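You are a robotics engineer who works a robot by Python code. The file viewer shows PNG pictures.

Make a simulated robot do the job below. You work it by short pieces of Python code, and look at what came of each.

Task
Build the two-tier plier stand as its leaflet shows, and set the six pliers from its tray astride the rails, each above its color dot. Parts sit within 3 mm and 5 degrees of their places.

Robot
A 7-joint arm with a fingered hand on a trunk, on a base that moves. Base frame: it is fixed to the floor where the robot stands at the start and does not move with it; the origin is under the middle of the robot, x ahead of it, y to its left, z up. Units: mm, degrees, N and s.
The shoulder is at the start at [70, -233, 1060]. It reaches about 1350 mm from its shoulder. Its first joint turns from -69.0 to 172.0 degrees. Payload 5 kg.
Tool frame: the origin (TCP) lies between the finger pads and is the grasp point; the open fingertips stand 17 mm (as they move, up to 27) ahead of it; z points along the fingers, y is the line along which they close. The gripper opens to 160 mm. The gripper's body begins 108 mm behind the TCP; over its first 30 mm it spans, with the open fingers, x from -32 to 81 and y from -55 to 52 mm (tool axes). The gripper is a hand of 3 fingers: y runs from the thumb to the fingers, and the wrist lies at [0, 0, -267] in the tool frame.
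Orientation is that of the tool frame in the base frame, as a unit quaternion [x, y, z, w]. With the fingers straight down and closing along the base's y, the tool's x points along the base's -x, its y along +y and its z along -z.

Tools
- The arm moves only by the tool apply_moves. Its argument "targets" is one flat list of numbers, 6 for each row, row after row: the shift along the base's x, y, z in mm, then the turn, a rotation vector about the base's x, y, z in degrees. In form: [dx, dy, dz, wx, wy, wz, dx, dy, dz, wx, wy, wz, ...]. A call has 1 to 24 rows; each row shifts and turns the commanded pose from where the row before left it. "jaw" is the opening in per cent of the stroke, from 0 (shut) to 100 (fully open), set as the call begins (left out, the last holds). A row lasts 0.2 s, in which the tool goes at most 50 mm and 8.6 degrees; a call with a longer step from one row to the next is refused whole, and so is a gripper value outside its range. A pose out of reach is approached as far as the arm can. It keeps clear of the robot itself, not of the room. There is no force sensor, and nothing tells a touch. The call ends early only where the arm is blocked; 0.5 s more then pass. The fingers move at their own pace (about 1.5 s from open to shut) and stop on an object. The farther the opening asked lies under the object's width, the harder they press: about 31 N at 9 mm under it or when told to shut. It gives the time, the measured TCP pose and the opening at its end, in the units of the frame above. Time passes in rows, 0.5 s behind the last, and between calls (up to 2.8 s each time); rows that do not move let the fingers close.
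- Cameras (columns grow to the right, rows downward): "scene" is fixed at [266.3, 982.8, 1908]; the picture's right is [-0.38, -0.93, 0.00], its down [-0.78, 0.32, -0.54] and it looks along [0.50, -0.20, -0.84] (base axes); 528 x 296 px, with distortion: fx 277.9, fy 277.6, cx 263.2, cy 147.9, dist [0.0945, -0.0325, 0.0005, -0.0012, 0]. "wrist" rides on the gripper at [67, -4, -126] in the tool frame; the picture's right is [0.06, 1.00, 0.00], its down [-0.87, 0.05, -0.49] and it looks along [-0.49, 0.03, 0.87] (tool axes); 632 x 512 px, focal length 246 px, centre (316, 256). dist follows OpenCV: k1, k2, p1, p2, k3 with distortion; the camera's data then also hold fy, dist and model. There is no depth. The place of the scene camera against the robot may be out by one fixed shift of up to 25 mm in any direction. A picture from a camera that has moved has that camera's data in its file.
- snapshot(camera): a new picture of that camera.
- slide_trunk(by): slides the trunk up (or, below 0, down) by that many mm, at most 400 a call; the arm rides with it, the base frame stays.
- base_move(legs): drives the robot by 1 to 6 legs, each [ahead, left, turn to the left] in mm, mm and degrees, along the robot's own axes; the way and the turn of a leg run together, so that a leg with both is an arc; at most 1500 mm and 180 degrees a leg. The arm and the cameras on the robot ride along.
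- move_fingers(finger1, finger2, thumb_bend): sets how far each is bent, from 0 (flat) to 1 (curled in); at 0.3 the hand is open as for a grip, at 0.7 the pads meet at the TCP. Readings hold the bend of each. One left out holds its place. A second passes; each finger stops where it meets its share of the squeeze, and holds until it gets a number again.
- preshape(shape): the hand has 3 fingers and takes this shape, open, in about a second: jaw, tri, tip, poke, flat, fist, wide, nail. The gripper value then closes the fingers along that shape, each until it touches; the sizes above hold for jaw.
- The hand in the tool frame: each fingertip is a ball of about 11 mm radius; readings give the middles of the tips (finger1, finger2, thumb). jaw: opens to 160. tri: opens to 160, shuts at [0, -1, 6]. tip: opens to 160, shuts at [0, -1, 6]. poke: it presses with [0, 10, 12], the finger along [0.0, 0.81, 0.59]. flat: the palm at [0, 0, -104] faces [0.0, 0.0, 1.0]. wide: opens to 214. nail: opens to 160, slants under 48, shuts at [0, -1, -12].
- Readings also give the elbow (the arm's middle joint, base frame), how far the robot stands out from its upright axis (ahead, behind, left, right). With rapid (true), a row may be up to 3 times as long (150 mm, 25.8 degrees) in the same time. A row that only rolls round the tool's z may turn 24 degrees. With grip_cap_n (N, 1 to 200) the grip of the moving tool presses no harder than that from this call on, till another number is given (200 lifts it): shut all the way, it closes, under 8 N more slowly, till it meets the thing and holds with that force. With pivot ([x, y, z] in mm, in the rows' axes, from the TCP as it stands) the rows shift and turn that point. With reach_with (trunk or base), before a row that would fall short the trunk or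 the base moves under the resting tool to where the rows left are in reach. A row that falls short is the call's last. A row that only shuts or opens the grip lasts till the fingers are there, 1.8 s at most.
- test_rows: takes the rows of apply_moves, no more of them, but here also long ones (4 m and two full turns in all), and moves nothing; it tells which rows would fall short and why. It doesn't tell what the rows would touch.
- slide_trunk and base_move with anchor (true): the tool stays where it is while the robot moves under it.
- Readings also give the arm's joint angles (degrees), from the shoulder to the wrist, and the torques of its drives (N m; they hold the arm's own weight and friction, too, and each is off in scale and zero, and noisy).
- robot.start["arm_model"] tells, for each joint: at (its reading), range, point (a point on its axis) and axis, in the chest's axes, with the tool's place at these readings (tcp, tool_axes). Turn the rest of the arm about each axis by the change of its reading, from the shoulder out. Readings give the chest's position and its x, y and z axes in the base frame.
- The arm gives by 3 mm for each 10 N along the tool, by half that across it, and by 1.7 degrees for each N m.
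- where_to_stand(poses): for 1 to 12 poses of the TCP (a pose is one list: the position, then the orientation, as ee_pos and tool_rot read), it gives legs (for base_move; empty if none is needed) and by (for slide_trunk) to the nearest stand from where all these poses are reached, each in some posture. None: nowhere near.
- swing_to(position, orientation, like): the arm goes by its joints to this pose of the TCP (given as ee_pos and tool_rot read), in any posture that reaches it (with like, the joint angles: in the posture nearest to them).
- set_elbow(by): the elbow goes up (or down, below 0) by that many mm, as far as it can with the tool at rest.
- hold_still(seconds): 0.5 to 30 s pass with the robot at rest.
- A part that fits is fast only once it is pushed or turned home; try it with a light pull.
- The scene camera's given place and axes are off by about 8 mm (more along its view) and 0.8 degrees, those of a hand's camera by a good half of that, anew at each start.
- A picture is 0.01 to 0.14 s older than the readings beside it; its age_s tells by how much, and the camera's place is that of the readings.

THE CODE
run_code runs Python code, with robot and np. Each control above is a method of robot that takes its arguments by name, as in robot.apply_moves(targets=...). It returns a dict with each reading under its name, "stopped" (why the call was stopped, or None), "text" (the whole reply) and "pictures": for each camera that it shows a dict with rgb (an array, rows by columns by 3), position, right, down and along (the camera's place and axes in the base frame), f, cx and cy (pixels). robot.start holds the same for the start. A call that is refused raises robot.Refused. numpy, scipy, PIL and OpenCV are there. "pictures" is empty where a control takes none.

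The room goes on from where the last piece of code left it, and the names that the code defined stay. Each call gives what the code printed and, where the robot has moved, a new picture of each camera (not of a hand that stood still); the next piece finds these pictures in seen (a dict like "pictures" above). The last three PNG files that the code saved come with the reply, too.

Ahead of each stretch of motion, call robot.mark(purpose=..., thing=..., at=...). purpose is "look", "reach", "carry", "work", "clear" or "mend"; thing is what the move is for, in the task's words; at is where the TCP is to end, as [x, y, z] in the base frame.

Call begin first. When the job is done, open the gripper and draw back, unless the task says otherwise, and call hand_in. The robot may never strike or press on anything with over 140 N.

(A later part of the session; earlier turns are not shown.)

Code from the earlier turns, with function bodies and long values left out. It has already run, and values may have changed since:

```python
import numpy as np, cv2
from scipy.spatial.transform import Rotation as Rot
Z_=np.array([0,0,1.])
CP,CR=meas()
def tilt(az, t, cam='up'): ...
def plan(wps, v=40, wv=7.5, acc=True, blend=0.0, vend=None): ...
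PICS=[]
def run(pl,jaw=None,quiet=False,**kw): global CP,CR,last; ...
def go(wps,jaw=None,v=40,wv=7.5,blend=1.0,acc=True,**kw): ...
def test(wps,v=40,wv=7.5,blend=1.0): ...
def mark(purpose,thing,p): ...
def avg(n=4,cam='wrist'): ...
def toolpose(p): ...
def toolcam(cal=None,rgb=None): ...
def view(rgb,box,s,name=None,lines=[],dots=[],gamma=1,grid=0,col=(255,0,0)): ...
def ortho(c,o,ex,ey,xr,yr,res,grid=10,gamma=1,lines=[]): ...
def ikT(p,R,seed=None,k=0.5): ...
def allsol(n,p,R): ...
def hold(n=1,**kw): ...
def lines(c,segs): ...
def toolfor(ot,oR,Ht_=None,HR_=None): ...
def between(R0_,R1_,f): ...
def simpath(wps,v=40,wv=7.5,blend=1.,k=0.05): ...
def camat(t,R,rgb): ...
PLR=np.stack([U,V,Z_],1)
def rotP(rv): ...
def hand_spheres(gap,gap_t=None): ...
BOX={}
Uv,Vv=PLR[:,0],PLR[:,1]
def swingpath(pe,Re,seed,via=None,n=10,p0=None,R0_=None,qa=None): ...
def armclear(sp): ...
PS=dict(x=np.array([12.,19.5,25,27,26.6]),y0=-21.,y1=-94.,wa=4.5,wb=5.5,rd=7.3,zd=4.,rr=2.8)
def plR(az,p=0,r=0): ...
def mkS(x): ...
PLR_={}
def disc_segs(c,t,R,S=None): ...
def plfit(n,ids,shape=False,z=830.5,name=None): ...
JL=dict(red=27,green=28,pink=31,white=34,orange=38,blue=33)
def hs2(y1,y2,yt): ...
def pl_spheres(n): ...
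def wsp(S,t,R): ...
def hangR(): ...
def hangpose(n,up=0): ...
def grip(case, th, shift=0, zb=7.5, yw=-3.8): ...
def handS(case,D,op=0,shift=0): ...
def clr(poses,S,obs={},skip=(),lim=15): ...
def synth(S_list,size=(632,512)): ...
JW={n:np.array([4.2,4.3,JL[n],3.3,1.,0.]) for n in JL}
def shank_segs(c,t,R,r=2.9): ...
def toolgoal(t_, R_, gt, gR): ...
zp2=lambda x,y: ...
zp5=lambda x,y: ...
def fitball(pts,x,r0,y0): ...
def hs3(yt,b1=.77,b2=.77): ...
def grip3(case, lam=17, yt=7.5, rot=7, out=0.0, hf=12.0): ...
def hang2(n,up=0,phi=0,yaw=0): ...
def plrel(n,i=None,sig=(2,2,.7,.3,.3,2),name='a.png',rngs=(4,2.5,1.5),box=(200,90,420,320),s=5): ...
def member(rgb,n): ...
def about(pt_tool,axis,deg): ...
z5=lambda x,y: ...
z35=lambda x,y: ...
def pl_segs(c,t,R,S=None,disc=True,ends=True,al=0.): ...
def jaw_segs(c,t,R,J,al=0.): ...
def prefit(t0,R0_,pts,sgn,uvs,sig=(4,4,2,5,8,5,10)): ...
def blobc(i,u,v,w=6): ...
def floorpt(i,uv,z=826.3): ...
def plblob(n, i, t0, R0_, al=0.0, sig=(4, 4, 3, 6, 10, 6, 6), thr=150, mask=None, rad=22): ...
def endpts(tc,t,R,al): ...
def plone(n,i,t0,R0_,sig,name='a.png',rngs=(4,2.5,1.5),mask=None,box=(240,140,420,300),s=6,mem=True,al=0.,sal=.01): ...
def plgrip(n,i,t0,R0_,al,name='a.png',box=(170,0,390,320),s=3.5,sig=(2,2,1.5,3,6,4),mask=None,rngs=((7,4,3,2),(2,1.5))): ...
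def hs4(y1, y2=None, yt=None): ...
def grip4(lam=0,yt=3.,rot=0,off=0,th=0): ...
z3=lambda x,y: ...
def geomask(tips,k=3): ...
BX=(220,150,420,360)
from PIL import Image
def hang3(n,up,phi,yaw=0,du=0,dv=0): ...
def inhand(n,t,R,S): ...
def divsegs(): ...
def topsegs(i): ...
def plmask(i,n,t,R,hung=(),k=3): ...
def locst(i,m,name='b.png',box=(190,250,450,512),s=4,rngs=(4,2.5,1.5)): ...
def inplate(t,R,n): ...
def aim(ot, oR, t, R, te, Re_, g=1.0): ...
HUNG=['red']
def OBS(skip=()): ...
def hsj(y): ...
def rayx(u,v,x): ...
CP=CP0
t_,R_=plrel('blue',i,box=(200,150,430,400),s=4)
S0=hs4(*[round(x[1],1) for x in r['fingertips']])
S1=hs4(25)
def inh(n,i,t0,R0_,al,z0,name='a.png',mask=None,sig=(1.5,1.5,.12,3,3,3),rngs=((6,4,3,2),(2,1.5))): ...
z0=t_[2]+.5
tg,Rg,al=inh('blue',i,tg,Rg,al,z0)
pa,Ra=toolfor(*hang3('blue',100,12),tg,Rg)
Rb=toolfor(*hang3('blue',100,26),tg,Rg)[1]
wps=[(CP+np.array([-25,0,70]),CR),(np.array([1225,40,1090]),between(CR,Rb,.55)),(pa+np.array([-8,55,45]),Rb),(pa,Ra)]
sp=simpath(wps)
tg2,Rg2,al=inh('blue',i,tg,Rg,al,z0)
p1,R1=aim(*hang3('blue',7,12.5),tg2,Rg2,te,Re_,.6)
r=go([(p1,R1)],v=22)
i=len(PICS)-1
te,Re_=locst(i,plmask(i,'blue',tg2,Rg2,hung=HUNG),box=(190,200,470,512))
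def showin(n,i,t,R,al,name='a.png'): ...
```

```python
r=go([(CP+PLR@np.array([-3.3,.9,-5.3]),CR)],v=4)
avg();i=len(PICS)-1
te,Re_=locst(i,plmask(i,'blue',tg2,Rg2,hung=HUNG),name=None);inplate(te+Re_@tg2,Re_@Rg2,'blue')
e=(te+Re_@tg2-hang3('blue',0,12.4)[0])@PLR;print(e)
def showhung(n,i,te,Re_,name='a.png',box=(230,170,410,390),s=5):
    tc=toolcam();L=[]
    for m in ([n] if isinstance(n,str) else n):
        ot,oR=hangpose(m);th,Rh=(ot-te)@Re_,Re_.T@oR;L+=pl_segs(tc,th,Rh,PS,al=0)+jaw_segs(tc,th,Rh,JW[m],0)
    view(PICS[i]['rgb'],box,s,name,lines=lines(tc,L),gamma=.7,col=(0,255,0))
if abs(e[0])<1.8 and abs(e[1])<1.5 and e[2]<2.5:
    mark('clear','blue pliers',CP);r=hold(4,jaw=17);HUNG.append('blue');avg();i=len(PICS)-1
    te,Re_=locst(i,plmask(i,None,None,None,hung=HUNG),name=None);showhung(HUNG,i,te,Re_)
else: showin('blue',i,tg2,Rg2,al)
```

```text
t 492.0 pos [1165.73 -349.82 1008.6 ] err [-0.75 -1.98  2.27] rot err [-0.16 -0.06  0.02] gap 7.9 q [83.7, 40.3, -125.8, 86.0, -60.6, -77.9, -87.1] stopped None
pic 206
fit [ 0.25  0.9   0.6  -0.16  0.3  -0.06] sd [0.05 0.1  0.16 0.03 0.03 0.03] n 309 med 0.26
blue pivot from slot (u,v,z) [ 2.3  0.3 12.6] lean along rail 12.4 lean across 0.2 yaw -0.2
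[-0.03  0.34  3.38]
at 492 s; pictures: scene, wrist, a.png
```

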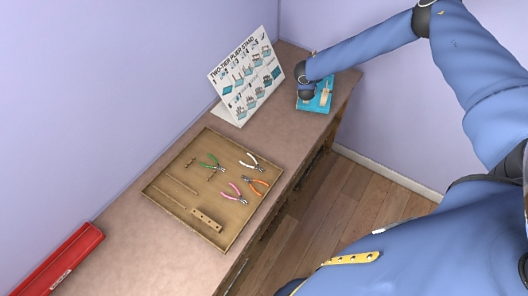

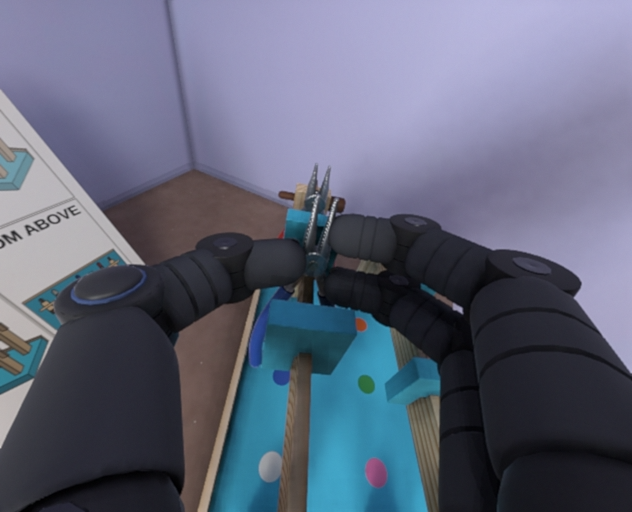

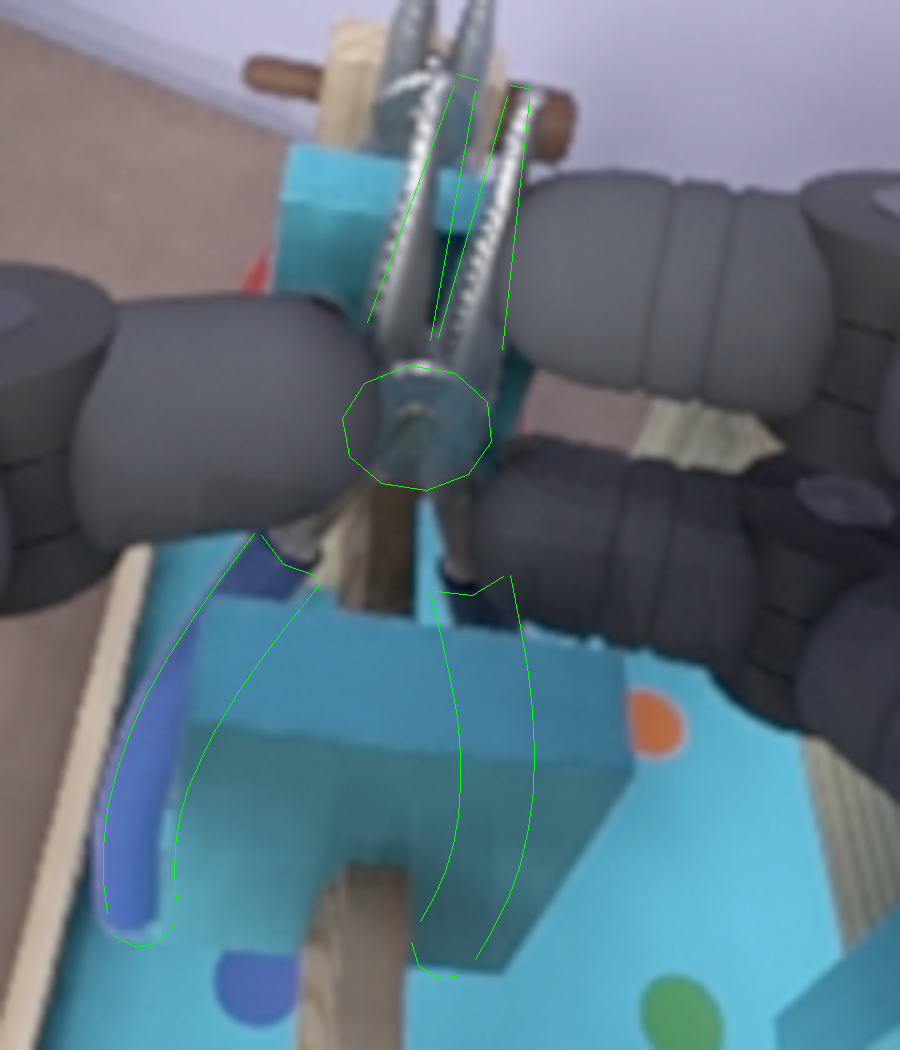

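```python
mark('clear','blue pliers',CP);r=hold(4,jaw=17);HUNG.append('blue');avg();i=len(PICS)-1
te,Re_=locst(i,plmask(i,None,None,None,hung=HUNG),name='b.png',box=(190,150,470,512),s=3);showhung(HUNG,i,te,Re_,box=(230,150,410,390))
```

```text
t 494.0 pos [1165.06 -350.09 1007.4 ] err [-1.42 -2.25  1.07] rot err [-0.16 -0.06  0.02] gap 24.6 q [83.6, 40.3, -125.8, 86.0, -60.6, -77.9, -87.0] stopped None
pic 207
fit [-0.66  0.97  1.49 -0.29 -0.18  0.24] sd [0.04 0.09 0.13 0.03 0.02 0.03] n 353 med 0.22
at 494 s; pictures: scene, wrist, b.png, a.png
```

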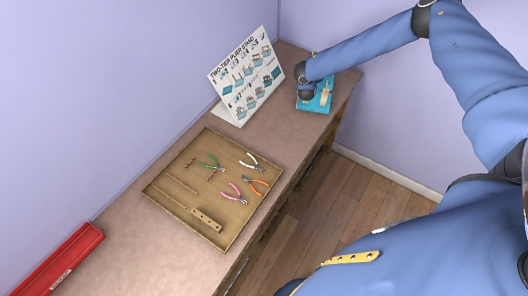

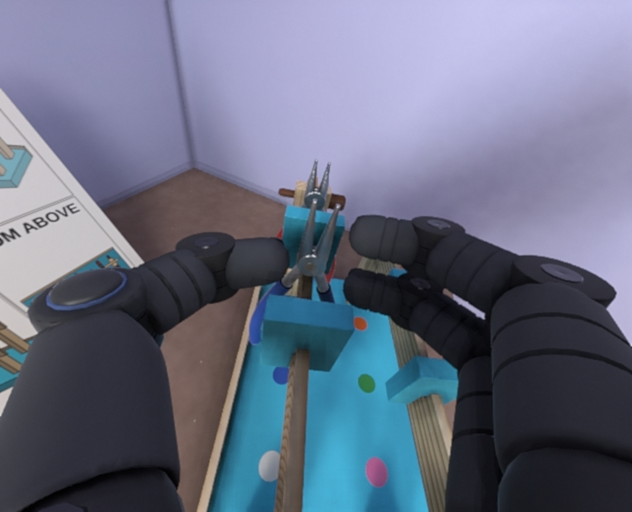

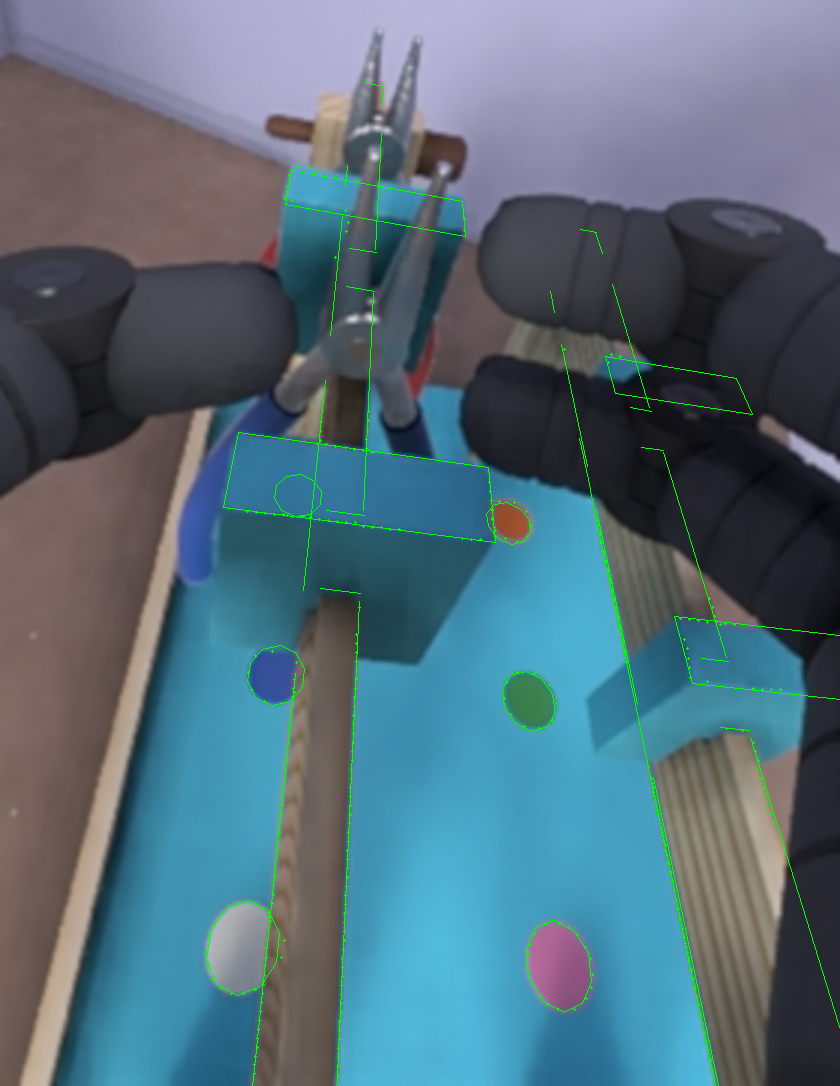

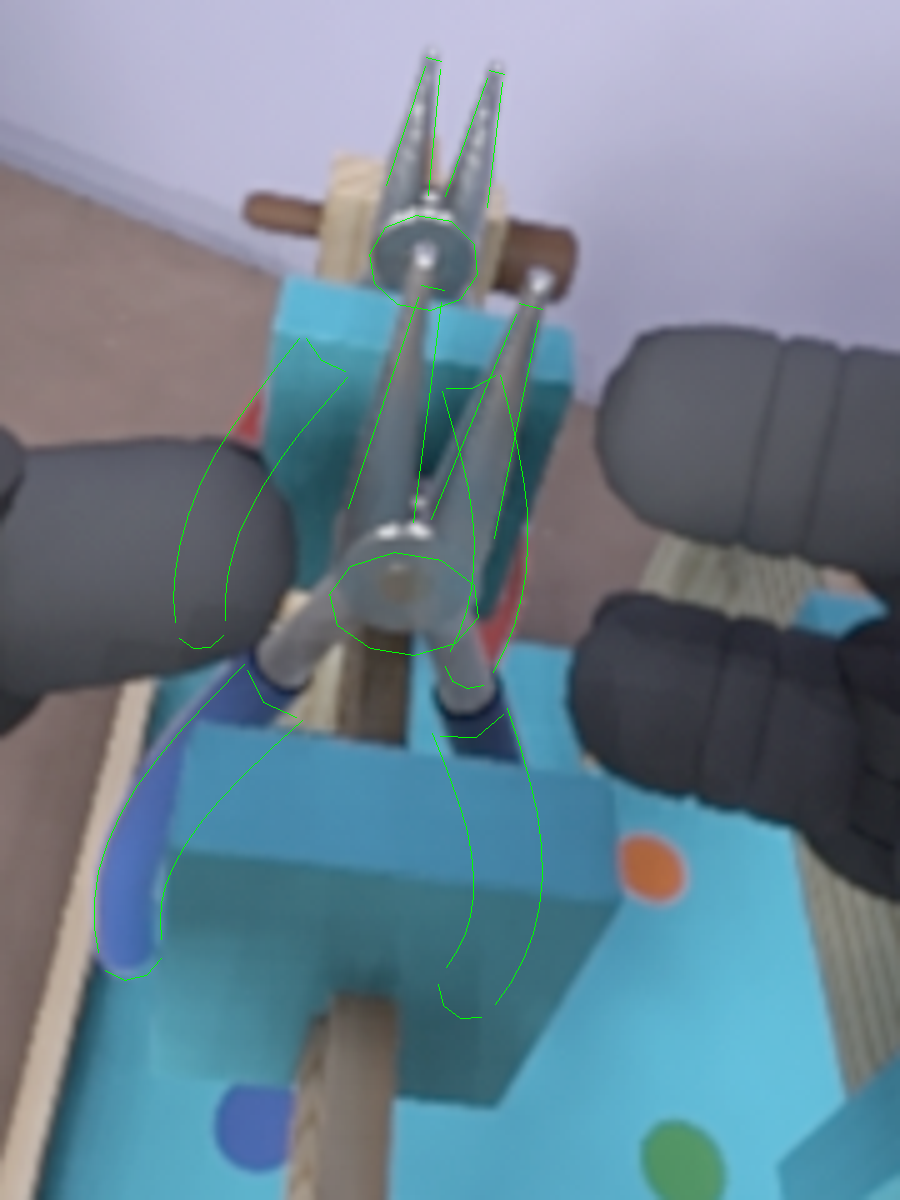

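```python
def gripA(yt=4.5,rot=9,off=-1.2,lam=0):
    t,R=grip4(lam=lam,yt=yt,rot=rot,off=off);return t+R[:,2]*1.7,R
def gclear(n,pose,y=22.5,**kw):
    p,R=toolfor(*pose,*gripA(**kw));c=clr([(p,R)],hs4(y),OBS([n]),skip=['table'],lim=20);k_=list(c)[0] if c else None
    return (c[k_][0],k_) if c else (20,None)
print('as is',gclear('white',PLR_['white']),gclear('white',PLR_['white'],y=20,off=-3))
for az in(165,175,185,195):
    print('az',az)
    for l in(196,200,204,208,212,216): print(l,[gclear('white',(np.array([a,l,830.5]),plR(az)))[0] for a in(1125,1135,1145,1155,1165,1175,1185)])
def pushsim(pose,cp,daz,s,com=-36,rho=28):
    P=np.array(pose[0][:2]);az=np.arctan2(pose[1][1,1],pose[1][0,1]);v=np.array([np.cos(np.radians(daz)),np.sin(np.radians(daz))])*.5
    for _ in range(int(s*2)):
        M=np.array([[np.sin(az),np.cos(az)],[-np.cos(az),np.sin(az)]]);C=P+M@[0,com];r_=M@(np.array(cp)-[0,com]);rp=np.array([-r_[1],r_[0]])
        w=rp@v/(rho**2+r_@r_);C=C+v-w*rp;az+=w;M=np.array([[np.sin(az),np.cos(az)],[-np.cos(az),np.sin(az)]]);P=C-M@[0,com]
    return np.array([*P,830.5]),plR(np.degrees(az))
def azof(pose): return np.degrees(np.arctan2(pose[1][1,1],pose[1][0,1]))%360
for com in(-30,-36,-42):
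    o=pushsim((np.array([1376.1,172.3,830.5]),plR(-21)),(19,-26),90,33,com);print('blue check',com,o[0].round(1),azof(o).round(1))
```

```text
as is (-5.4, 'twR') (-3.5, 'twR')
az 165
196 [-2.1, -2.1, -2.1, -2.1, -2.1, -2.1, -2.1]
200 [-1.1, 1.2, 1.2, 1.2, 1.2, 1.2, 1.2]
204 [-2.4, 0.1, 1.8, 2.3, 2.4, 3.0, 3.2]
208 [-3.5, -1.1, 0.7, 1.1, 1.2, 1.7, 2.0]
212 [-4.7, -2.4, -0.4, -0.2, 0.1, 0.5, 1.0]
216 [-6.1, -3.6, -1.7, -1.5, -1.1, -0.7, -0.2]
az 175
196 [-2.7, -2.7, -2.7, -2.7, -2.7, -2.7, -2.7]
200 [-1.1, 0.4, 0.4, 0.4, 0.4, 0.4, 0.4]
204 [-2.2, -0.8, 1.7, 2.8, 3.3, 3.6, 3.9]
208 [-3.3, -1.9, 0.5, 1.4, 2.0, 2.3, 2.9]
212 [-4.6, -3.2, -0.5, 0.1, 0.7, 1.1, 1.6]
216 [-5.9, -4.5, -1.6, -1.0, -0.5, -0.0, 0.4]
az 185
196 [-2.4, -2.4, -2.4, -2.4, -2.4, -2.4, -2.4]
200 [-0.5, 0.5, 0.8, 0.8, 0.8, 0.8, 0.8]
204 [-1.5, -0.5, 0.7, 2.9, 3.1, 3.5, 4.3]
208 [-2.9, -1.4, -0.3, 1.9, 1.9, 2.5, 4.3]
212 [-4.0, -2.7, -1.4, 0.6, 0.9, 1.5, 2.8]
216 [-4.9, -3.9, -2.4, -0.7, -0.5, 0.5, 1.5]
az 195
196 [-1.1, -1.1, -1.1, -1.1, -1.1, -1.1, -1.1]
200 [0.2, 1.7, 2.3, 2.3, 2.3, 2.3, 2.3]
204 [-0.8, 0.3, 1.8, 2.7, 3.4, 3.5, 4.1]
208 [-1.5, -0.8, 0.4, 1.7, 1.9, 2.4, 3.1]
212 [-3.0, -1.6, -0.7, 0.6, 0.7, 1.2, 2.2]
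216 [-4.2, -2.9, -1.6, -0.9, -0.6, 0.1, 1.8]
blue check -30 [1376.9  201.7  830.5] 332.4
blue check -36 [1375.2  208.   830.5] 344.1
blue check -42 [1373.   212.8  830.5] 353.4
at 494 s; pictures: none, as the robot has not moved
```

```python
def hs41():
    S=[]
    def chain(ps,rs):
        for (a,b,ra_,rb) in zip(ps[:-1],ps[1:],rs[:-1],rs[1:]):
            for s_ in np.linspace(0,1,6): S.append((*(np.array(a)*(1-s_)+np.array(b)*s_),ra_*(1-s_)+rb*s_))
    for x in(15,-15): chain([(x,43,1.3),(x,59.5,-17.7),(x,70,-55),(x,41,-104)],[10.3,12,13.5,15])
    chain([(0,-45.3,.4),(0,-53,-22.5),(0,-73,-58),(0,-41,-104)],[11.3,12.5,15,16])
    S+=[(x+dx,y,z,1.) for x,y,z in((15,41.6,15.7),(-15,41.6,15.7),(0,-49,14.5)) for dx in(-5.3,0,5.3)]
    return np.vstack([S,hand_spheres(20)[45:]])
TH=np.array([-.4,-45.3,.4])
Rn=tilt(150,0)@Rot.from_rotvec([-18,0,0],degrees=True).as_matrix();print(Rn@np.array([0,88,0]))
t0,R0w=PLR_['white'];pn=t0+R0w@np.array([-21.6,-16.5,13.3])-Rn@TH
dv=np.array([np.cos(np.radians(25)),np.sin(np.radians(25)),0])
print(pn,clr([(pn,Rn)],hs41(),OBS(),lim=20));print(clr([(pn+dv*s_,Rn) for s_ in range(0,50,5)],hs41(),OBS(['white']),lim=20))
ph=pn+Z_*28
p1=CP+hang2('blue',0,0)[1][:,1]*62-Uv*6
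wps=[(p1,CR),(p1+np.array([-10,110,50]),between(CR,Rn,.25)),(ph+np.array([0,-110,170]),between(CR,Rn,.8)),(ph+np.array([0,0,60]),Rn),(ph,Rn)]
sp=simpath(wps);print(sp[::3].round());armclear(sp)
pl=plan(wps);print(clr([(CP,CR)]+pl[:5],hs4(25),OBS(),lim=20));print(clr([(CP,CR)]+pl,hs41(),OBS(),lim=40));test(wps)
```

```text
[41.85 72.48 27.19]
[1158.58  204.57  858.18] {'white': (1.5, 0, [0, -45, 0]), 'table': (5.7, 0, [-5, -49, 14]), 'twR': (8.1, 0, [0, -48, -9])}
{'table': (5.7, 0, [-5, -49, 14]), 'twR': (8.1, 0, [0, -48, -9])}
[[  84.   41. -124.   87.  -62.  -78.  -87.    0.]
 [  44.   41.  -48.   91.  -80. -104. -107.    0.]
 [  37.   35.  -36.   97.  -38. -115. -139.    0.]
 [  42.   33.  -46.   97.   -0. -115. -151.   70.]
 [  37.   23.  -34.   97.   -0. -115. -138.  134.]
 [  33.   13.  -23.   99.   -0. -115. -123.  170.]
 [  28.    3.  -12.  103.   -0. -115. -108.  173.]
 [  20.   -7.   -4.  107.   -0. -115.  -95.  114.]
 [  10.  -16.    3.  108.    1. -115.  -87.    6.]]
arm min l [-209. -110. -103. -153.] min z [ 988. 1108. 1089. 1075.] margin 0.0 end [   8.  -16.    3.  105.    3. -111.  -89.    0.]
{'blue': (6.3, 0, [15, 25, -12]), 'bL': (7.5, 0, [-20, -21, -119]), 'rB': (8.8, 0, [-20, 0, -119]), 'pbL': (9.7, 0, [-20, -21, -119]), 'DBL': (10.0, 1, [-15, 25, -12]), 'DBR': (17.8, 0, [10, 17, 0])}
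{'bL': (7.5, 0, [-20, -21, -119]), 'rB': (8.8, 0, [-20, 0, -119]), 'pbL': (9.7, 0, [-20, -21, -119]), 'DBR': (21.2, 0, [15, 43, 1]), 'blue': (22.1, 0, [0, -45, 0]), 'DFL': (22.2, 0, [-15, 62, -25]), 'white': (23.1, 27, [-5, -49, 14]), 'DBL': (23.8, 0, [0, -53, -22]), 'twR': (24.6, 27, [-5, -49, 14]), 'DFR': (26.7, 0, [-20, 42, 16]), 'table': (33.7, 27, [-5, -49, 14])}
27 would fall short: row 5, 6, 7, 8, 9, 10, 11, 12, 13, 14 (row 5: joint 6 at its end (1 is at the shoulder); short by 31.0 mm and 9.0 degrees; another posture of the arm reaches the last pose; with reach_with the robot looks for a place from which the rows are in reach)
fingertips at the last pose, as now bent (base frame): [[820.0, 842.0, 905.0], [850.0, 844.0, 906.0], [839.0, 796.0, 891.0]]
at 494 s; pictures: scene, wrist
```

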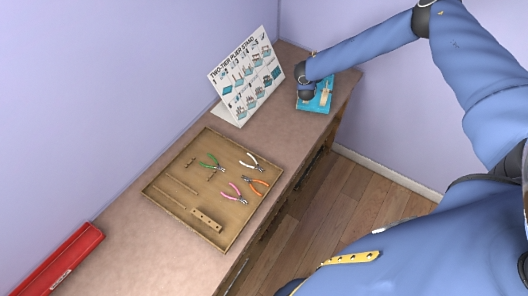

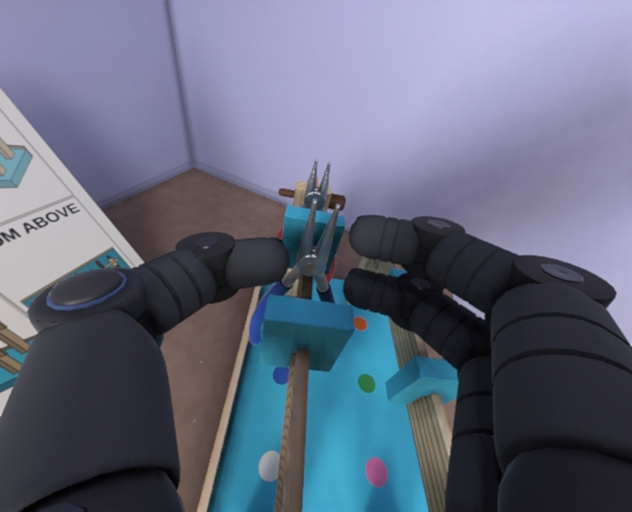

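```python
def jway(pa_,Ra_,qa,pb,Rb_,seed,via,n=8):
    return swingpath(pb,Rb_,seed,via=via,n=n,p0=pa_,qa=qa)
allsol('h',ph,Rn)
R1=between(CR,tilt(-69,45),.15)
qa,e,_=ikT(p1,CR,None,.05);print(qa.round(),e)
w=jway(p1,CR,qa,ph+Z_*60,Rn,[85,26,-125,98,-63,-17,70],via=[1180,-60,1085])
wps=[(p1,CR)]+w+[(ph,Rn)]
sp=simpath(wps);print(sp[::3].round());armclear(sp)
pl=plan(wps);print(clr([(CP,CR)]+pl[:5],hs4(25),OBS(),lim=20));print(clr([(CP,CR)]+pl,hs41(),OBS(),lim=40));test(wps)
```

```text
h [   9.   -8.   -9.  104.   30. -112. -103.] marg 2 elbow [675. 323. 974.] J5 [1059.  202. 1112.]
h [ 67.  37. -93. 102. -59. -14.  62.] marg 24 elbow [ 790. -163. 1329.] J5 [1116.   90. 1223.]
[  82.   46. -114.   91.  -66.  -82.  -92.] 2.043785552585931e-05
qb [  80.   37. -106.  107.  -54.   -8.   70.] 0.0
[[  84.   41. -124.   87.  -62.  -78.  -87.    0.]
 [  74.   47.  -97.   95.  -79.  -81.  -78.    0.]
 [  39.   41.  -39.  102.  -80.  -92.  -93.    0.]
 [  25.   24.  -11.  107.  -71.  -99. -107.    0.]
 [  21.    8.    2.  111.  -61. -104. -113.    0.]
 [  19.   -3.    7.  114.  -49. -108. -112.    0.]
 [  17.   -9.    8.  115.  -36. -112. -107.    0.]
 [  15.  -13.    7.  114.  -22. -114. -100.    0.]
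 [  12.  -13.    1.  112.   -1. -115.  -95.    8.]
 [   8.  -16.    2.  106.    5. -112.  -89.    0.]]
arm min l [-218. -101. -103. -153.] min z [ 987. 1108. 1089. 1075.] margin 0.0 end [   8.  -16.    2.  105.    5. -111.  -90.    0.]
{'blue': (6.3, 0, [15, 25, -12]), 'bL': (7.5, 0, [-20, -21, -119]), 'rB': (8.8, 0, [-20, 0, -119]), 'pbL': (9.7, 0, [-20, -21, -119]), 'DBL': (10.0, 1, [-15, 25, -12]), 'DBR': (17.8, 0, [10, 17, 0])}
{'bL': (7.5, 0, [-20, -21, -119]), 'rB': (8.8, 0, [-20, 0, -119]), 'pbL': (9.7, 0, [-20, -21, -119]), 'DBR': (21.2, 0, [15, 43, 1]), 'blue': (22.1, 0, [0, -45, 0]), 'DFL': (22.2, 0, [-15, 62, -25]), 'white': (23.1, 29, [-5, -49, 14]), 'DBL': (23.8, 0, [0, -53, -22]), 'twR': (24.6, 29, [-5, -49, 14]), 'DFR': (26.7, 0, [-20, 42, 16]), 'table': (33.7, 29, [-5, -49, 14])}
29 every row is in reach
fingertips at the last pose, as now bent (base frame): [[820.0, 842.0, 905.0], [850.0, 845.0, 906.0], [839.0, 796.0, 892.0]]
at 494 s; pictures: scene, wrist
```

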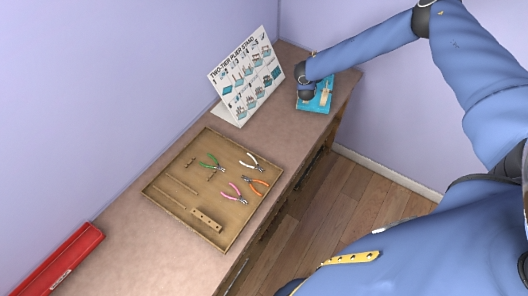

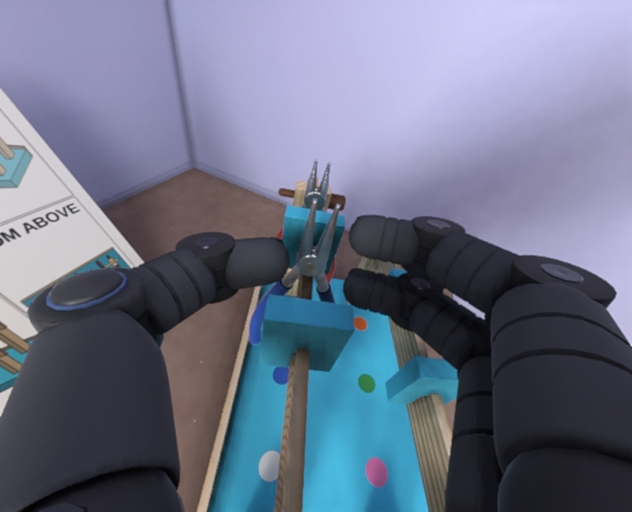

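```python
def leave(n,up=62,dpitch=10):
    p1=CP+Z_*up-Uv*6;R1=rotP([0,dpitch,0])@CR;p2=p1+np.array([0,70,35]);R2=rotP([0,dpitch+24,0])@CR
    return [(p1,R1),(p2,R2)]
w0=leave('blue');sp=simpath(w0);print(sp[-1].round())
w=jway(*w0[-1],sp[-1][:7],ph+Z_*60,Rn,[85,26,-125,98,-63,-17,70],via=[1180,-30,1050])
wps=w0+w+[(ph,Rn)]
sp=simpath(wps);print(sp[::3].round());armclear(sp)
pl=plan(wps);print(clr([(CP,CR)]+pl[:5],hs4(25),OBS(),lim=20));print(clr([(CP,CR)]+pl,hs41(),OBS(),lim=40));test(wps)
```

```text
[  96.   47. -114.   97.  -75.  -40.  -92.    0.]
qb [  80.   37. -106.  107.  -54.   -8.   70.] 0.0
[[  85.   42. -125.   88.  -61.  -75.  -89.    0.]
 [  92.   47. -116.   96.  -72.  -53.  -91.    0.]
 [  95.   46. -112.   99.  -76.  -37.  -78.    0.]
 [  94.   45. -110.  102.  -76.  -32.  -54.    0.]
 [  92.   44. -108.  104.  -74.  -27.  -31.    0.]
 [  90.   43. -105.  106.  -72.  -23.   -8.    0.]
 [  87.   42. -103.  107.  -69.  -19.   13.    0.]
 [  83.   41. -100.  107.  -66.  -16.   34.    0.]
 [  78.   39.  -98.  107.  -63.  -13.   55.    0.]
 [  71.   37.  -97.  103.  -58.  -12.   65.    0.]]
arm min l [-225. -108. -109. -157.] min z [1346. 1194. 1101. 1085.] margin 8.0 end [ 70.  37. -97. 102. -57. -13.  64.   0.]
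{'blue': (6.3, 0, [15, 25, -12]), 'bL': (7.5, 0, [-20, -21, -119]), 'rB': (8.8, 0, [-20, 0, -119]), 'pbL': (9.7, 0, [-20, -21, -119]), 'DBL': (9.8, 1, [-15, 25, -12]), 'DBR': (17.8, 0, [10, 17, 0])}
{'bL': (7.5, 0, [-20, -21, -119]), 'rB': (8.8, 0, [-20, 0, -119]), 'pbL': (9.7, 0, [-20, -21, -119]), 'DBR': (21.2, 0, [15, 43, 1]), 'blue': (22.1, 0, [0, -45, 0]), 'DFL': (22.2, 0, [-15, 62, -25]), 'white': (23.1, 30, [-5, -49, 14]), 'DBL': (23.8, 0, [0, -53, -22]), 'twR': (24.6, 30, [-5, -49, 14]), 'DFR': (26.7, 0, [-20, 42, 16]), 'table': (33.7, 30, [-5, -49, 14])}
29 every row is in reach
fingertips at the last pose, as now bent (base frame): [[821.0, 842.0, 905.0], [850.0, 844.0, 906.0], [839.0, 795.0, 892.0]]
at 494 s; pictures: scene, wrist
```

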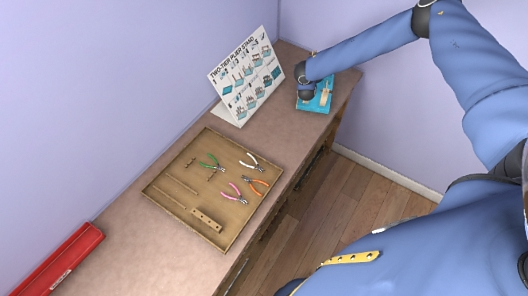

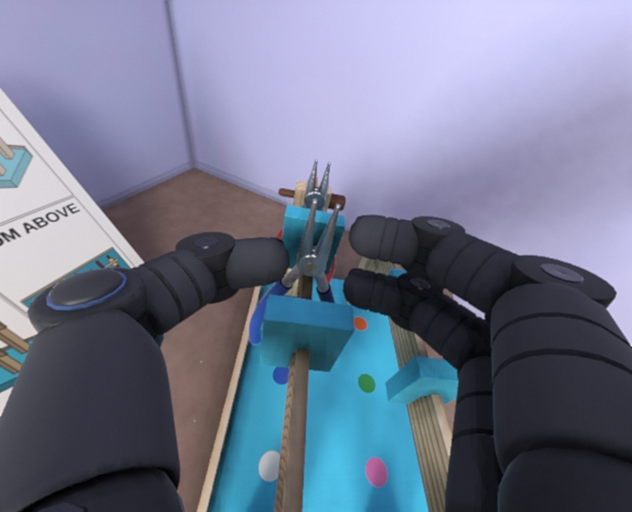

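```python
mark('reach','white pliers',pn)
print(len(plan(wps,v=45,wv=8.5)))
r=go(wps,jaw=41,v=45,wv=8.5)
print(r['fingertips'],r['bend'])
avg();i=len(PICS)-1
t_,R_=plrel('white',box=(130,100,430,400),s=3.5,rngs=(6,4,2.5,1.5),sig=(3,3,.8,.3,.3,2))
```

```text
27
t 499.3 pos [1157.69  195.37  941.5 ] err [-1.89 -2.66  3.24] rot err [ 0.14 -0.01  0.29] gap 65.7 q [70.4, 38.6, -91.5, 105.8, -63.8, -12.6, 64.0] stopped None
t 500.8 pos [1156.7   203.09  887.9 ] err [-1.88 -1.48  1.72] rot err [0.19 0.15 0.54] gap 65.7 q [66.3, 37.5, -92.0, 102.1, -60.4, -13.9, 61.9] stopped None
[[15.5, 43.6, 0.9], [-15.2, 44.0, 1.3], [-0.5, -45.0, 0.8]] [0.54, 0.54, 0.47]
pic 208
pic 209
d [-0.29 -2.32 -0.43  0.09  0.08  0.27  0.09] hinge 0.0 n [64, 16] ends [ 0.7 -0.2]
plier at [1125.77  189.95  830.07] az 173.8 | f1 [ 61.1 -31.2  71.7] f2 [ 49.5 -59.7  71.4] thumb [-22.5 -12.7  44.1]
at 501 s; pictures: scene, wrist, a.png
```

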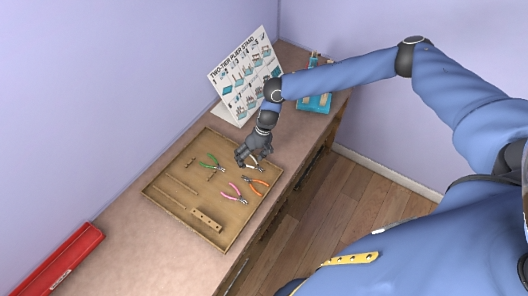

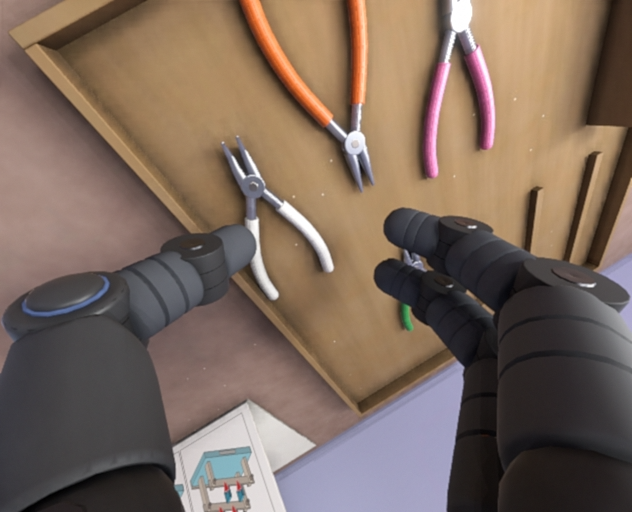

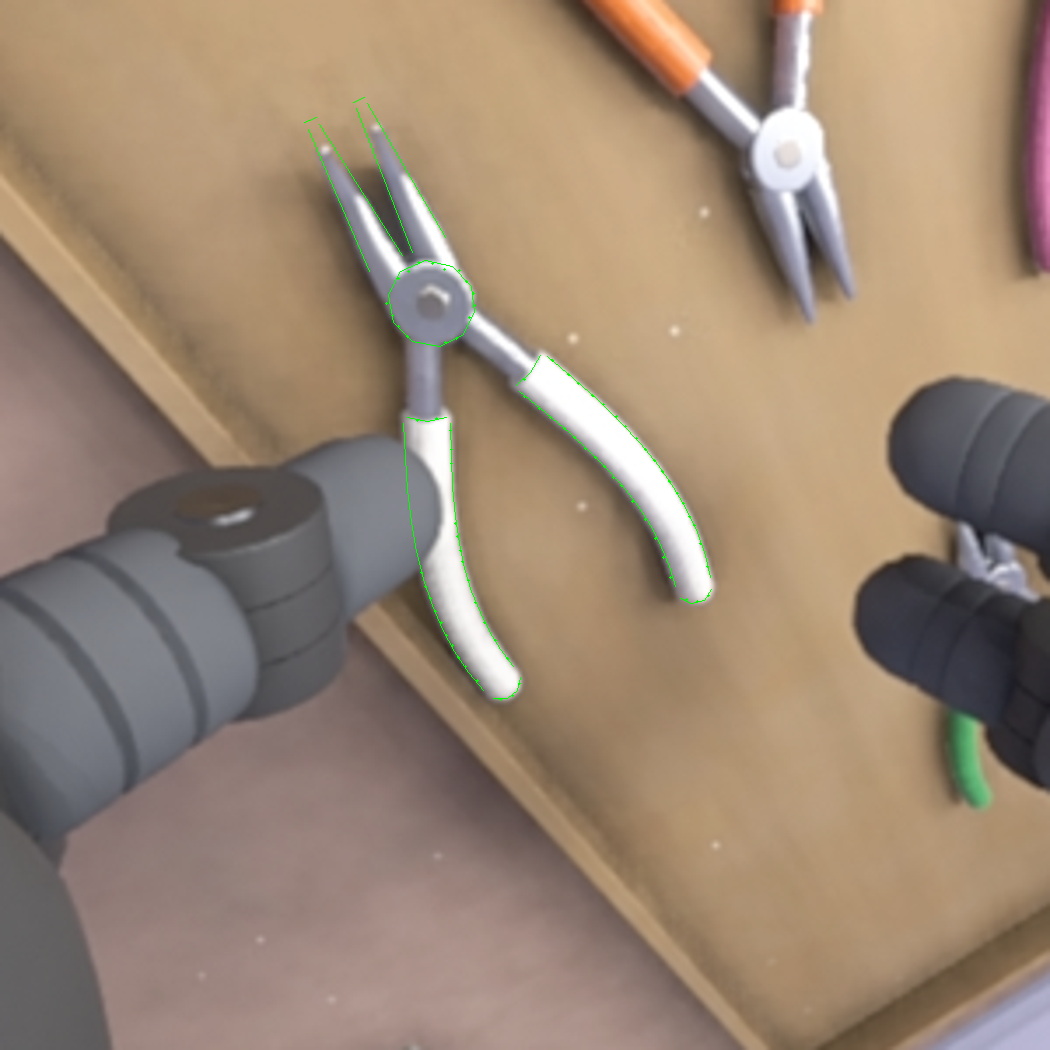

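```python
i=len(PICS)-1
plrel('orange',i,name='a.png',box=(230,0,430,220),s=4,rngs=(6,4,2.5,1.5),sig=(3,3,.8,.3,.3,2))
plrel('pink',i,name=None,rngs=(6,4,2.5,1.5),sig=(3,3,.8,.3,.3,2))
c_=camat(*toolpose(PICS[i]),PICS[i]['rgb'])
Image.fromarray(ortho(c_,np.array([0,0,841.5]),np.array([1.,0,0]),np.array([0,1.,0]),(1020,1260),(120,200),.2,gamma=.8)).save('b.png')
```

```text
d [-0.38  0.67 -0.29  0.07 -0.13 -0.26  0.17] hinge 0.0 n [133, 14] ends []
plier at [1135.17  263.6   830.21] az -0.5 | f1 [16.1 28.6 71.4] f2 [30.6 55.7 70.9] thumb [97.5  1.7 43.7]
d [-1.68  0.57  0.08  0.1   0.31  1.24  0.35] hinge 0.0 n [111, 16] ends [ 0.1 -0.2]
plier at [1102.21  350.66  830.58] az 176.1 | f1 [-99.2 -68.1  70.7] f2 [-112.   -96.1   70.3] thumb [-181.9  -46.2   42.7]
at 501 s; pictures: a.png, b.png
```

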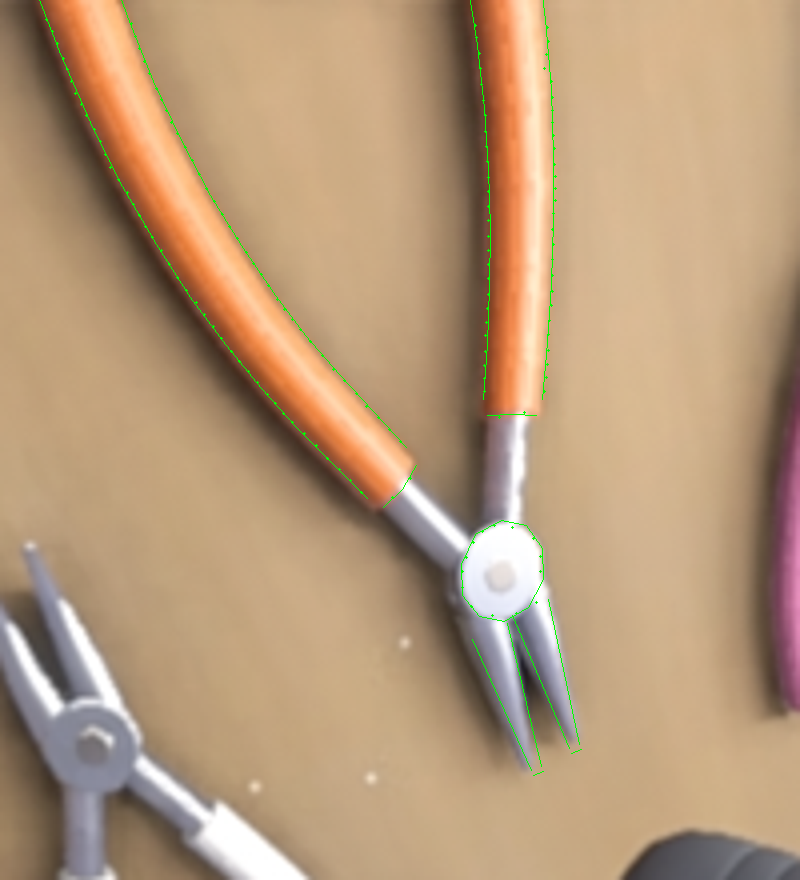

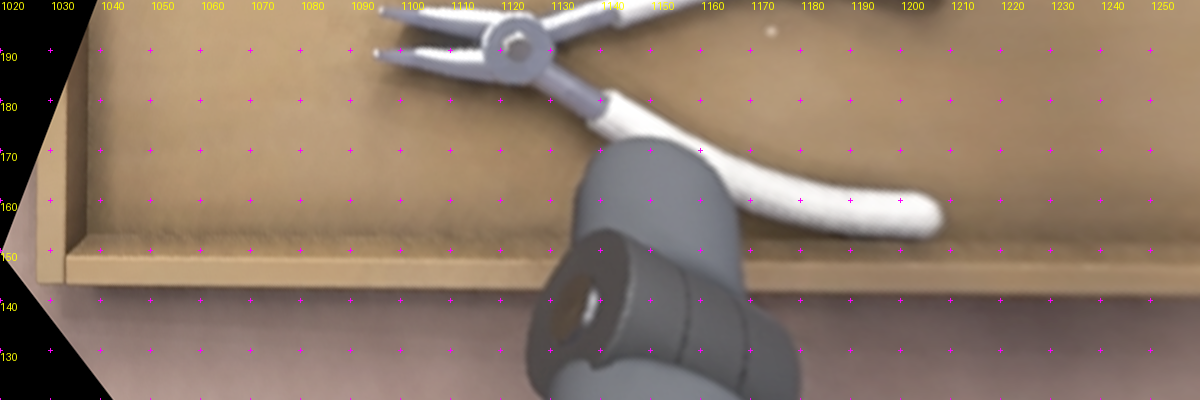

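```python
c0=BOX['twR'][0].copy();c0[1]=147.2-3;BOX['twR']=(c0,Rot.from_rotvec([0,0,-0.6],degrees=True).as_matrix(),BOX['twR'][2])
tt,RR=toolpose(PICS[i]);t0,R0w=PLR_['white']
dd=(t0+R0w@np.array([-21.4,-16.8,13.0]))-(tt+RR@TH);print(dd)
dv=np.array([np.cos(np.radians(22)),np.sin(np.radians(22)),0])
print(clr([(tt+dd,RR)],hs41(),OBS(),lim=12))
mark('work','white pliers (slide off the tray wall)',CP+dd+dv*50)
pl=plan([(CP+dd,CR)],v=9,blend=0);CP0=CP.copy();CP=CP+dd;pl2=plan([(CP+dv*30,CR)],v=7,blend=0);CP=CP0
r=run(pl+pl2)
print(r['fingertips'],r['joint torques'])
avg();i=len(PICS)-1
PLR_['white']=(t0+dv*23,R0w)
t_,R_=plrel('white',i,box=(130,100,430,400),s=3.5,rngs=(9,6,4,2.5,1.5),sig=(4,4,.8,.3,.3,4))
```

```text
[  4.44   0.94 -31.37]
{'white': (1.1, 0, [0, -45, 0]), 'twR': (4.7, 0, [0, -48, -9]), 'table': (5.0, 0, [-5, -49, 14])}
t 503.7 pos [1189.52  215.44  856.3 ] err [-1.32 -1.31  1.49] rot err [0.19 0.15 0.54] gap 65.7 q [65.0, 33.4, -92.6, 95.5, -58.5, -13.6, 59.1] stopped None
[[15.5, 43.6, 0.9], [-15.2, 44.0, 1.3], [-0.5, -45.0, 0.8]] [43.43, 2.72, 16.58, 6.76, 1.36, -0.06, 0.24]
pic 210
d [10.33 -2.78  0.32 -0.27 -0.02 -5.25  0.1 ] hinge 0.0 n [84, 16] ends [0.1 0.3]
plier at [1150.98  208.53  830.82] az 168.5 | f1 [ 59.  -34.6  38.6] f2 [ 49.9 -63.9  38.1] thumb [-26.1 -23.5  11.2]
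at 504 s; pictures: scene, wrist, a.png
```

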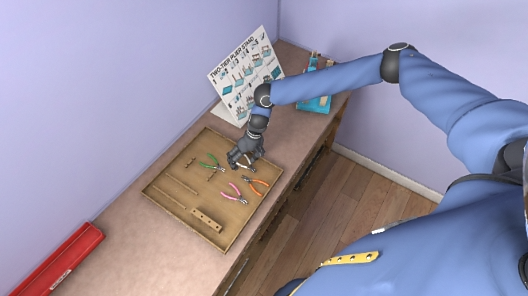

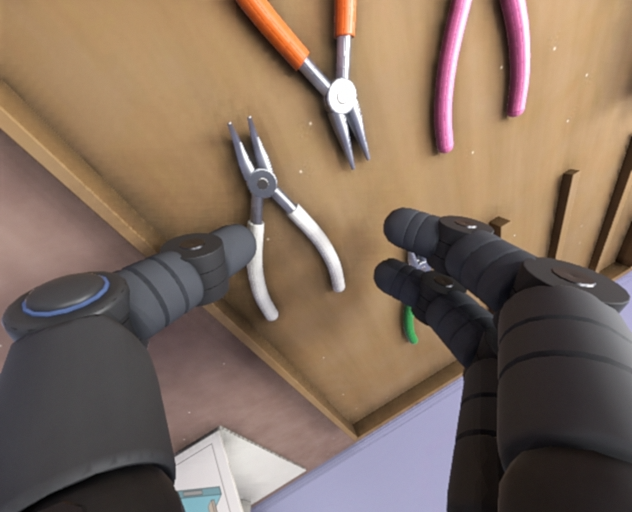

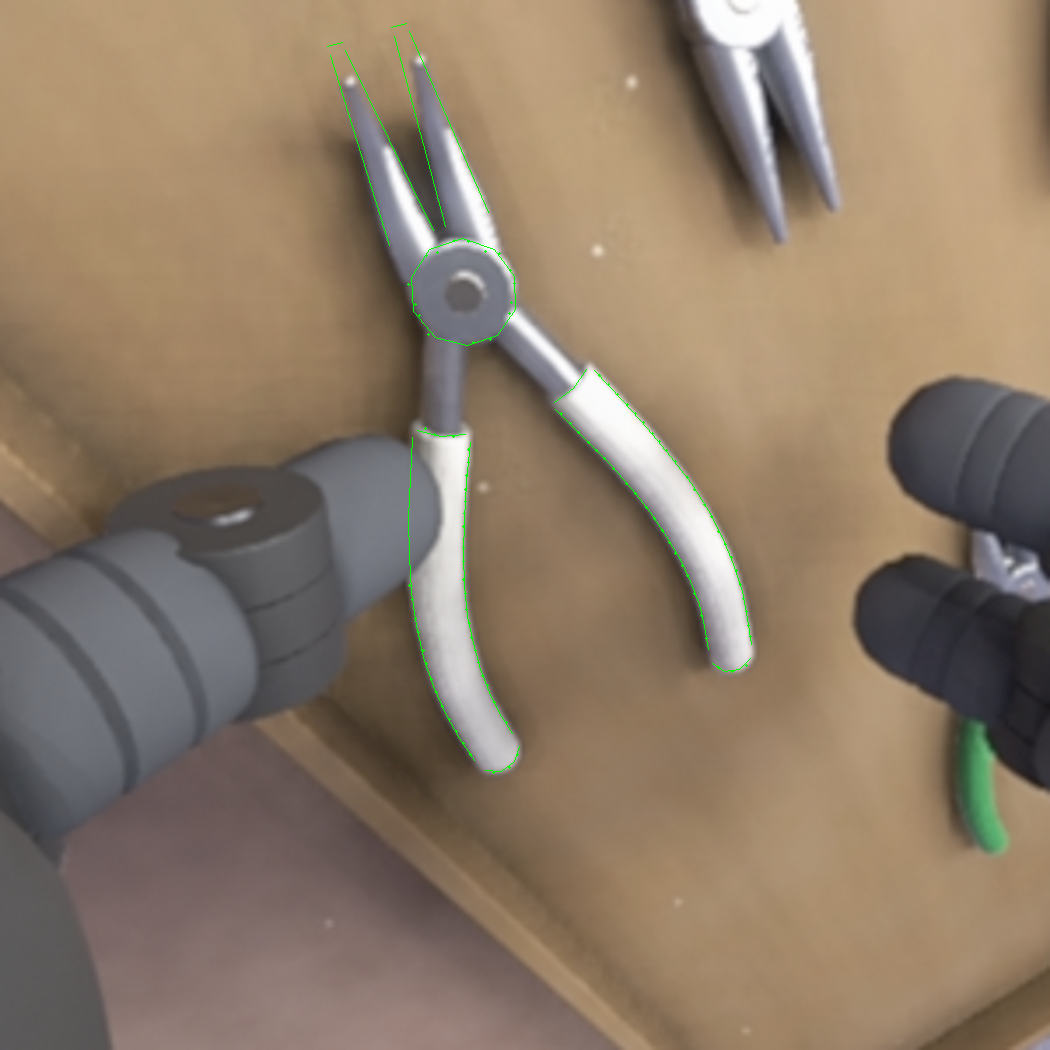

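```python
JL['white']=31;JW['white'][2]=30
for rot in(6,9,12):
  for yt in(2.5,4.5):
    for y,off in((22.5,-1.2),(22.5,1),(21,0),(20,0)):
        p,R=toolfor(*PLR_['white'],*gripA(yt=yt,rot=rot,off=off));print(rot,yt,y,off,clr([(p,R)],hs4(y),OBS(),skip=['table'],lim=8))
```

```text
6 2.5 22.5 -1.2 {'orange': (1.2, 0, [15, 42, -20]), 'white': (4.3, 0, [0, -23, -13]), 'twR': (5.2, 0, [0, -50, -30])}
6 2.5 22.5 1 {'orange': (1.8, 0, [15, 46, -21]), 'white': (2.7, 0, [-15, 22, -12]), 'twR': (3.6, 0, [0, -46, -23])}
6 2.5 21 0 {'orange': (1.9, 0, [15, 45, -21]), 'white': (2.4, 0, [-15, 21, -12]), 'twR': (5.3, 0, [0, -49, -30])}
6 2.5 20 0 {'white': (1.6, 0, [-15, 20, -12]), 'orange': (2.2, 0, [15, 44, -21]), 'twR': (5.8, 0, [0, -48, -30])}
6 4.5 22.5 -1.2 {'orange': (0.8, 0, [15, 42, -20]), 'white': (4.4, 0, [0, -23, -13]), 'twR': (5.5, 0, [0, -50, -30])}
6 4.5 22.5 1 {'orange': (1.5, 0, [15, 46, -21]), 'white': (3.6, 0, [15, 22, -12]), 'twR': (3.9, 0, [0, -46, -23])}
6 4.5 21 0 {'orange': (1.6, 0, [15, 45, -21]), 'white': (3.1, 0, [15, 21, -12]), 'twR': (5.5, 0, [0, -49, -30])}
6 4.5 20 0 {'orange': (1.9, 0, [15, 44, -21]), 'white': (2.2, 0, [15, 20, -12]), 'twR': (6.1, 0, [0, -48, -30])}
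9 2.5 22.5 -1.2 {'orange': (1.2, 0, [15, 42, -20]), 'white': (4.2, 0, [0, -23, -13]), 'twR': (5.2, 0, [0, -50, -30])}
9 2.5 22.5 1 {'orange': (1.7, 0, [15, 46, -21]), 'white': (2.9, 0, [15, 22, -12]), 'twR': (3.4, 0, [0, -46, -23])}
9 2.5 21 0 {'orange': (1.9, 0, [15, 45, -21]), 'white': (2.5, 0, [15, 21, -12]), 'twR': (5.2, 0, [0, -49, -30])}
9 2.5 20 0 {'white': (1.6, 0, [15, 20, -12]), 'orange': (2.2, 0, [15, 44, -21]), 'twR': (5.7, 0, [0, -48, -30])}
9 4.5 22.5 -1.2 {'orange': (1.1, 0, [15, 42, -20]), 'white': (4.2, 0, [0, -23, -13]), 'twR': (5.4, 0, [0, -50, -30])}
9 4.5 22.5 1 {'orange': (1.7, 0, [15, 46, -21]), 'white': (2.5, 0, [15, 22, -12]), 'twR': (3.8, 0, [0, -46, -23])}
9 4.5 21 0 {'orange': (1.8, 0, [15, 45, -21]), 'white': (2.0, 0, [15, 21, -12]), 'twR': (5.4, 0, [0, -49, -30])}
9 4.5 20 0 {'white': (1.1, 0, [15, 20, -12]), 'orange': (2.1, 0, [15, 44, -21]), 'twR': (6.0, 0, [0, -48, -30])}
12 2.5 22.5 -1.2 {'orange': (1.5, 0, [15, 46, -21]), 'white': (3.7, 0, [15, 22, -12]), 'twR': (5.2, 0, [0, -50, -30])}
12 2.5 22.5 1 {'white': (1.8, 0, [15, 22, -12]), 'orange': (2.1, 0, [15, 46, -21]), 'twR': (3.4, 0, [0, -46, -23])}
12 2.5 21 0 {'white': (1.3, 0, [15, 21, -12]), 'orange': (2.2, 0, [15, 45, -21]), 'twR': (5.2, 0, [0, -49, -30])}
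12 2.5 20 0 {'white': (0.4, 0, [15, 20, -12]), 'orange': (2.6, 0, [15, 44, -21]), 'twR': (5.7, 0, [0, -48, -30])}
12 4.5 22.5 -1.2 {'orange': (1.8, 0, [15, 46, -21]), 'white': (3.5, 0, [15, 22, -12]), 'twR': (5.4, 0, [0, -50, -30])}
12 4.5 22.5 1 {'white': (1.5, 0, [15, 22, -12]), 'orange': (2.3, 0, [15, 46, -21]), 'twR': (3.8, 0, [0, -46, -23])}
12 4.5 21 0 {'white': (1.0, 0, [15, 21, -12]), 'orange': (2.4, 0, [15, 45, -21]), 'twR': (5.4, 0, [0, -49, -30])}
12 4.5 20 0 {'white': (0.1, 0, [15, 20, -12]), 'orange': (2.8, 0, [15, 44, -21]), 'twR': (6.0, 0, [0, -48, -30])}
at 504 s; pictures: none, as the robot has not moved
```

```python
gt,gR=gripA(yt=3,rot=9,off=0,lam=-1.5)
dp,dR=toolgoal(t_,R_,gt,gR);pg,Rg_=CP+dp,dR@CR;print(pg,dp)
ph=pg+Z_*13
w0=(CP-CR[:,1]*np.array([1,1,0])*8+Z_*12,CR);CP0=CP.copy();CP=w0[0]
pl=[w0]+plan([(CP+(pg-CP)*np.array([.25,.25,0])+Z_*2,between(CR,Rg_,.25)),(ph+Z_*22,Rg_),(ph,Rg_)],v=9,wv=5);CP=CP0;print(len(pl))
for k in range(len(pl)): print(k,pl[k][0].round(),clr([pl[k]],hs41(),OBS(),lim=10),clr([pl[k]],hs4(22),OBS(),lim=10))
```

```text
[1149.6   210.67  823.69] [-41.24  -6.08 -31.11]
12
0 [1187.  210.  867.] {} {}
1 [1185.  210.  867.] {} {}
2 [1180.  210.  868.] {} {}
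3 [1175.  210.  868.] {} {}
4 [1169.  210.  866.] {} {}
5 [1164.  210.  864.] {} {}
6 [1158.  211.  862.] {} {}
7 [1153.  211.  860.] {} {}
8 [1150.  211.  855.] {'orange': (7.3, 0, [15, 42, 16]), 'twR': (9.8, 0, [0, -45, 0])} {}
9 [1150.  211.  847.] {'orange': (2.0, 0, [15, 42, 16]), 'twR': (6.1, 0, [0, -47, -4]), 'table': (7.5, 0, [5, -49, 14])} {}
10 [1150.  211.  840.] {'orange': (-3.1, 0, [15, 43, 1]), 'table': (0.8, 0, [5, -49, 14]), 'twR': (3.4, 0, [0, -48, -9])} {'white': (7.1, 0, [20, 14, 0])}
11 [1150.  211.  837.] {'orange': (-5.9, 0, [15, 43, 1]), 'table': (-2.5, 0, [5, -49, 14]), 'twR': (2.3, 0, [0, -50, -13])} {'white': (5.1, 0, [-5, -15, 0])}
at 504 s; pictures: none, as the robot has not moved
```

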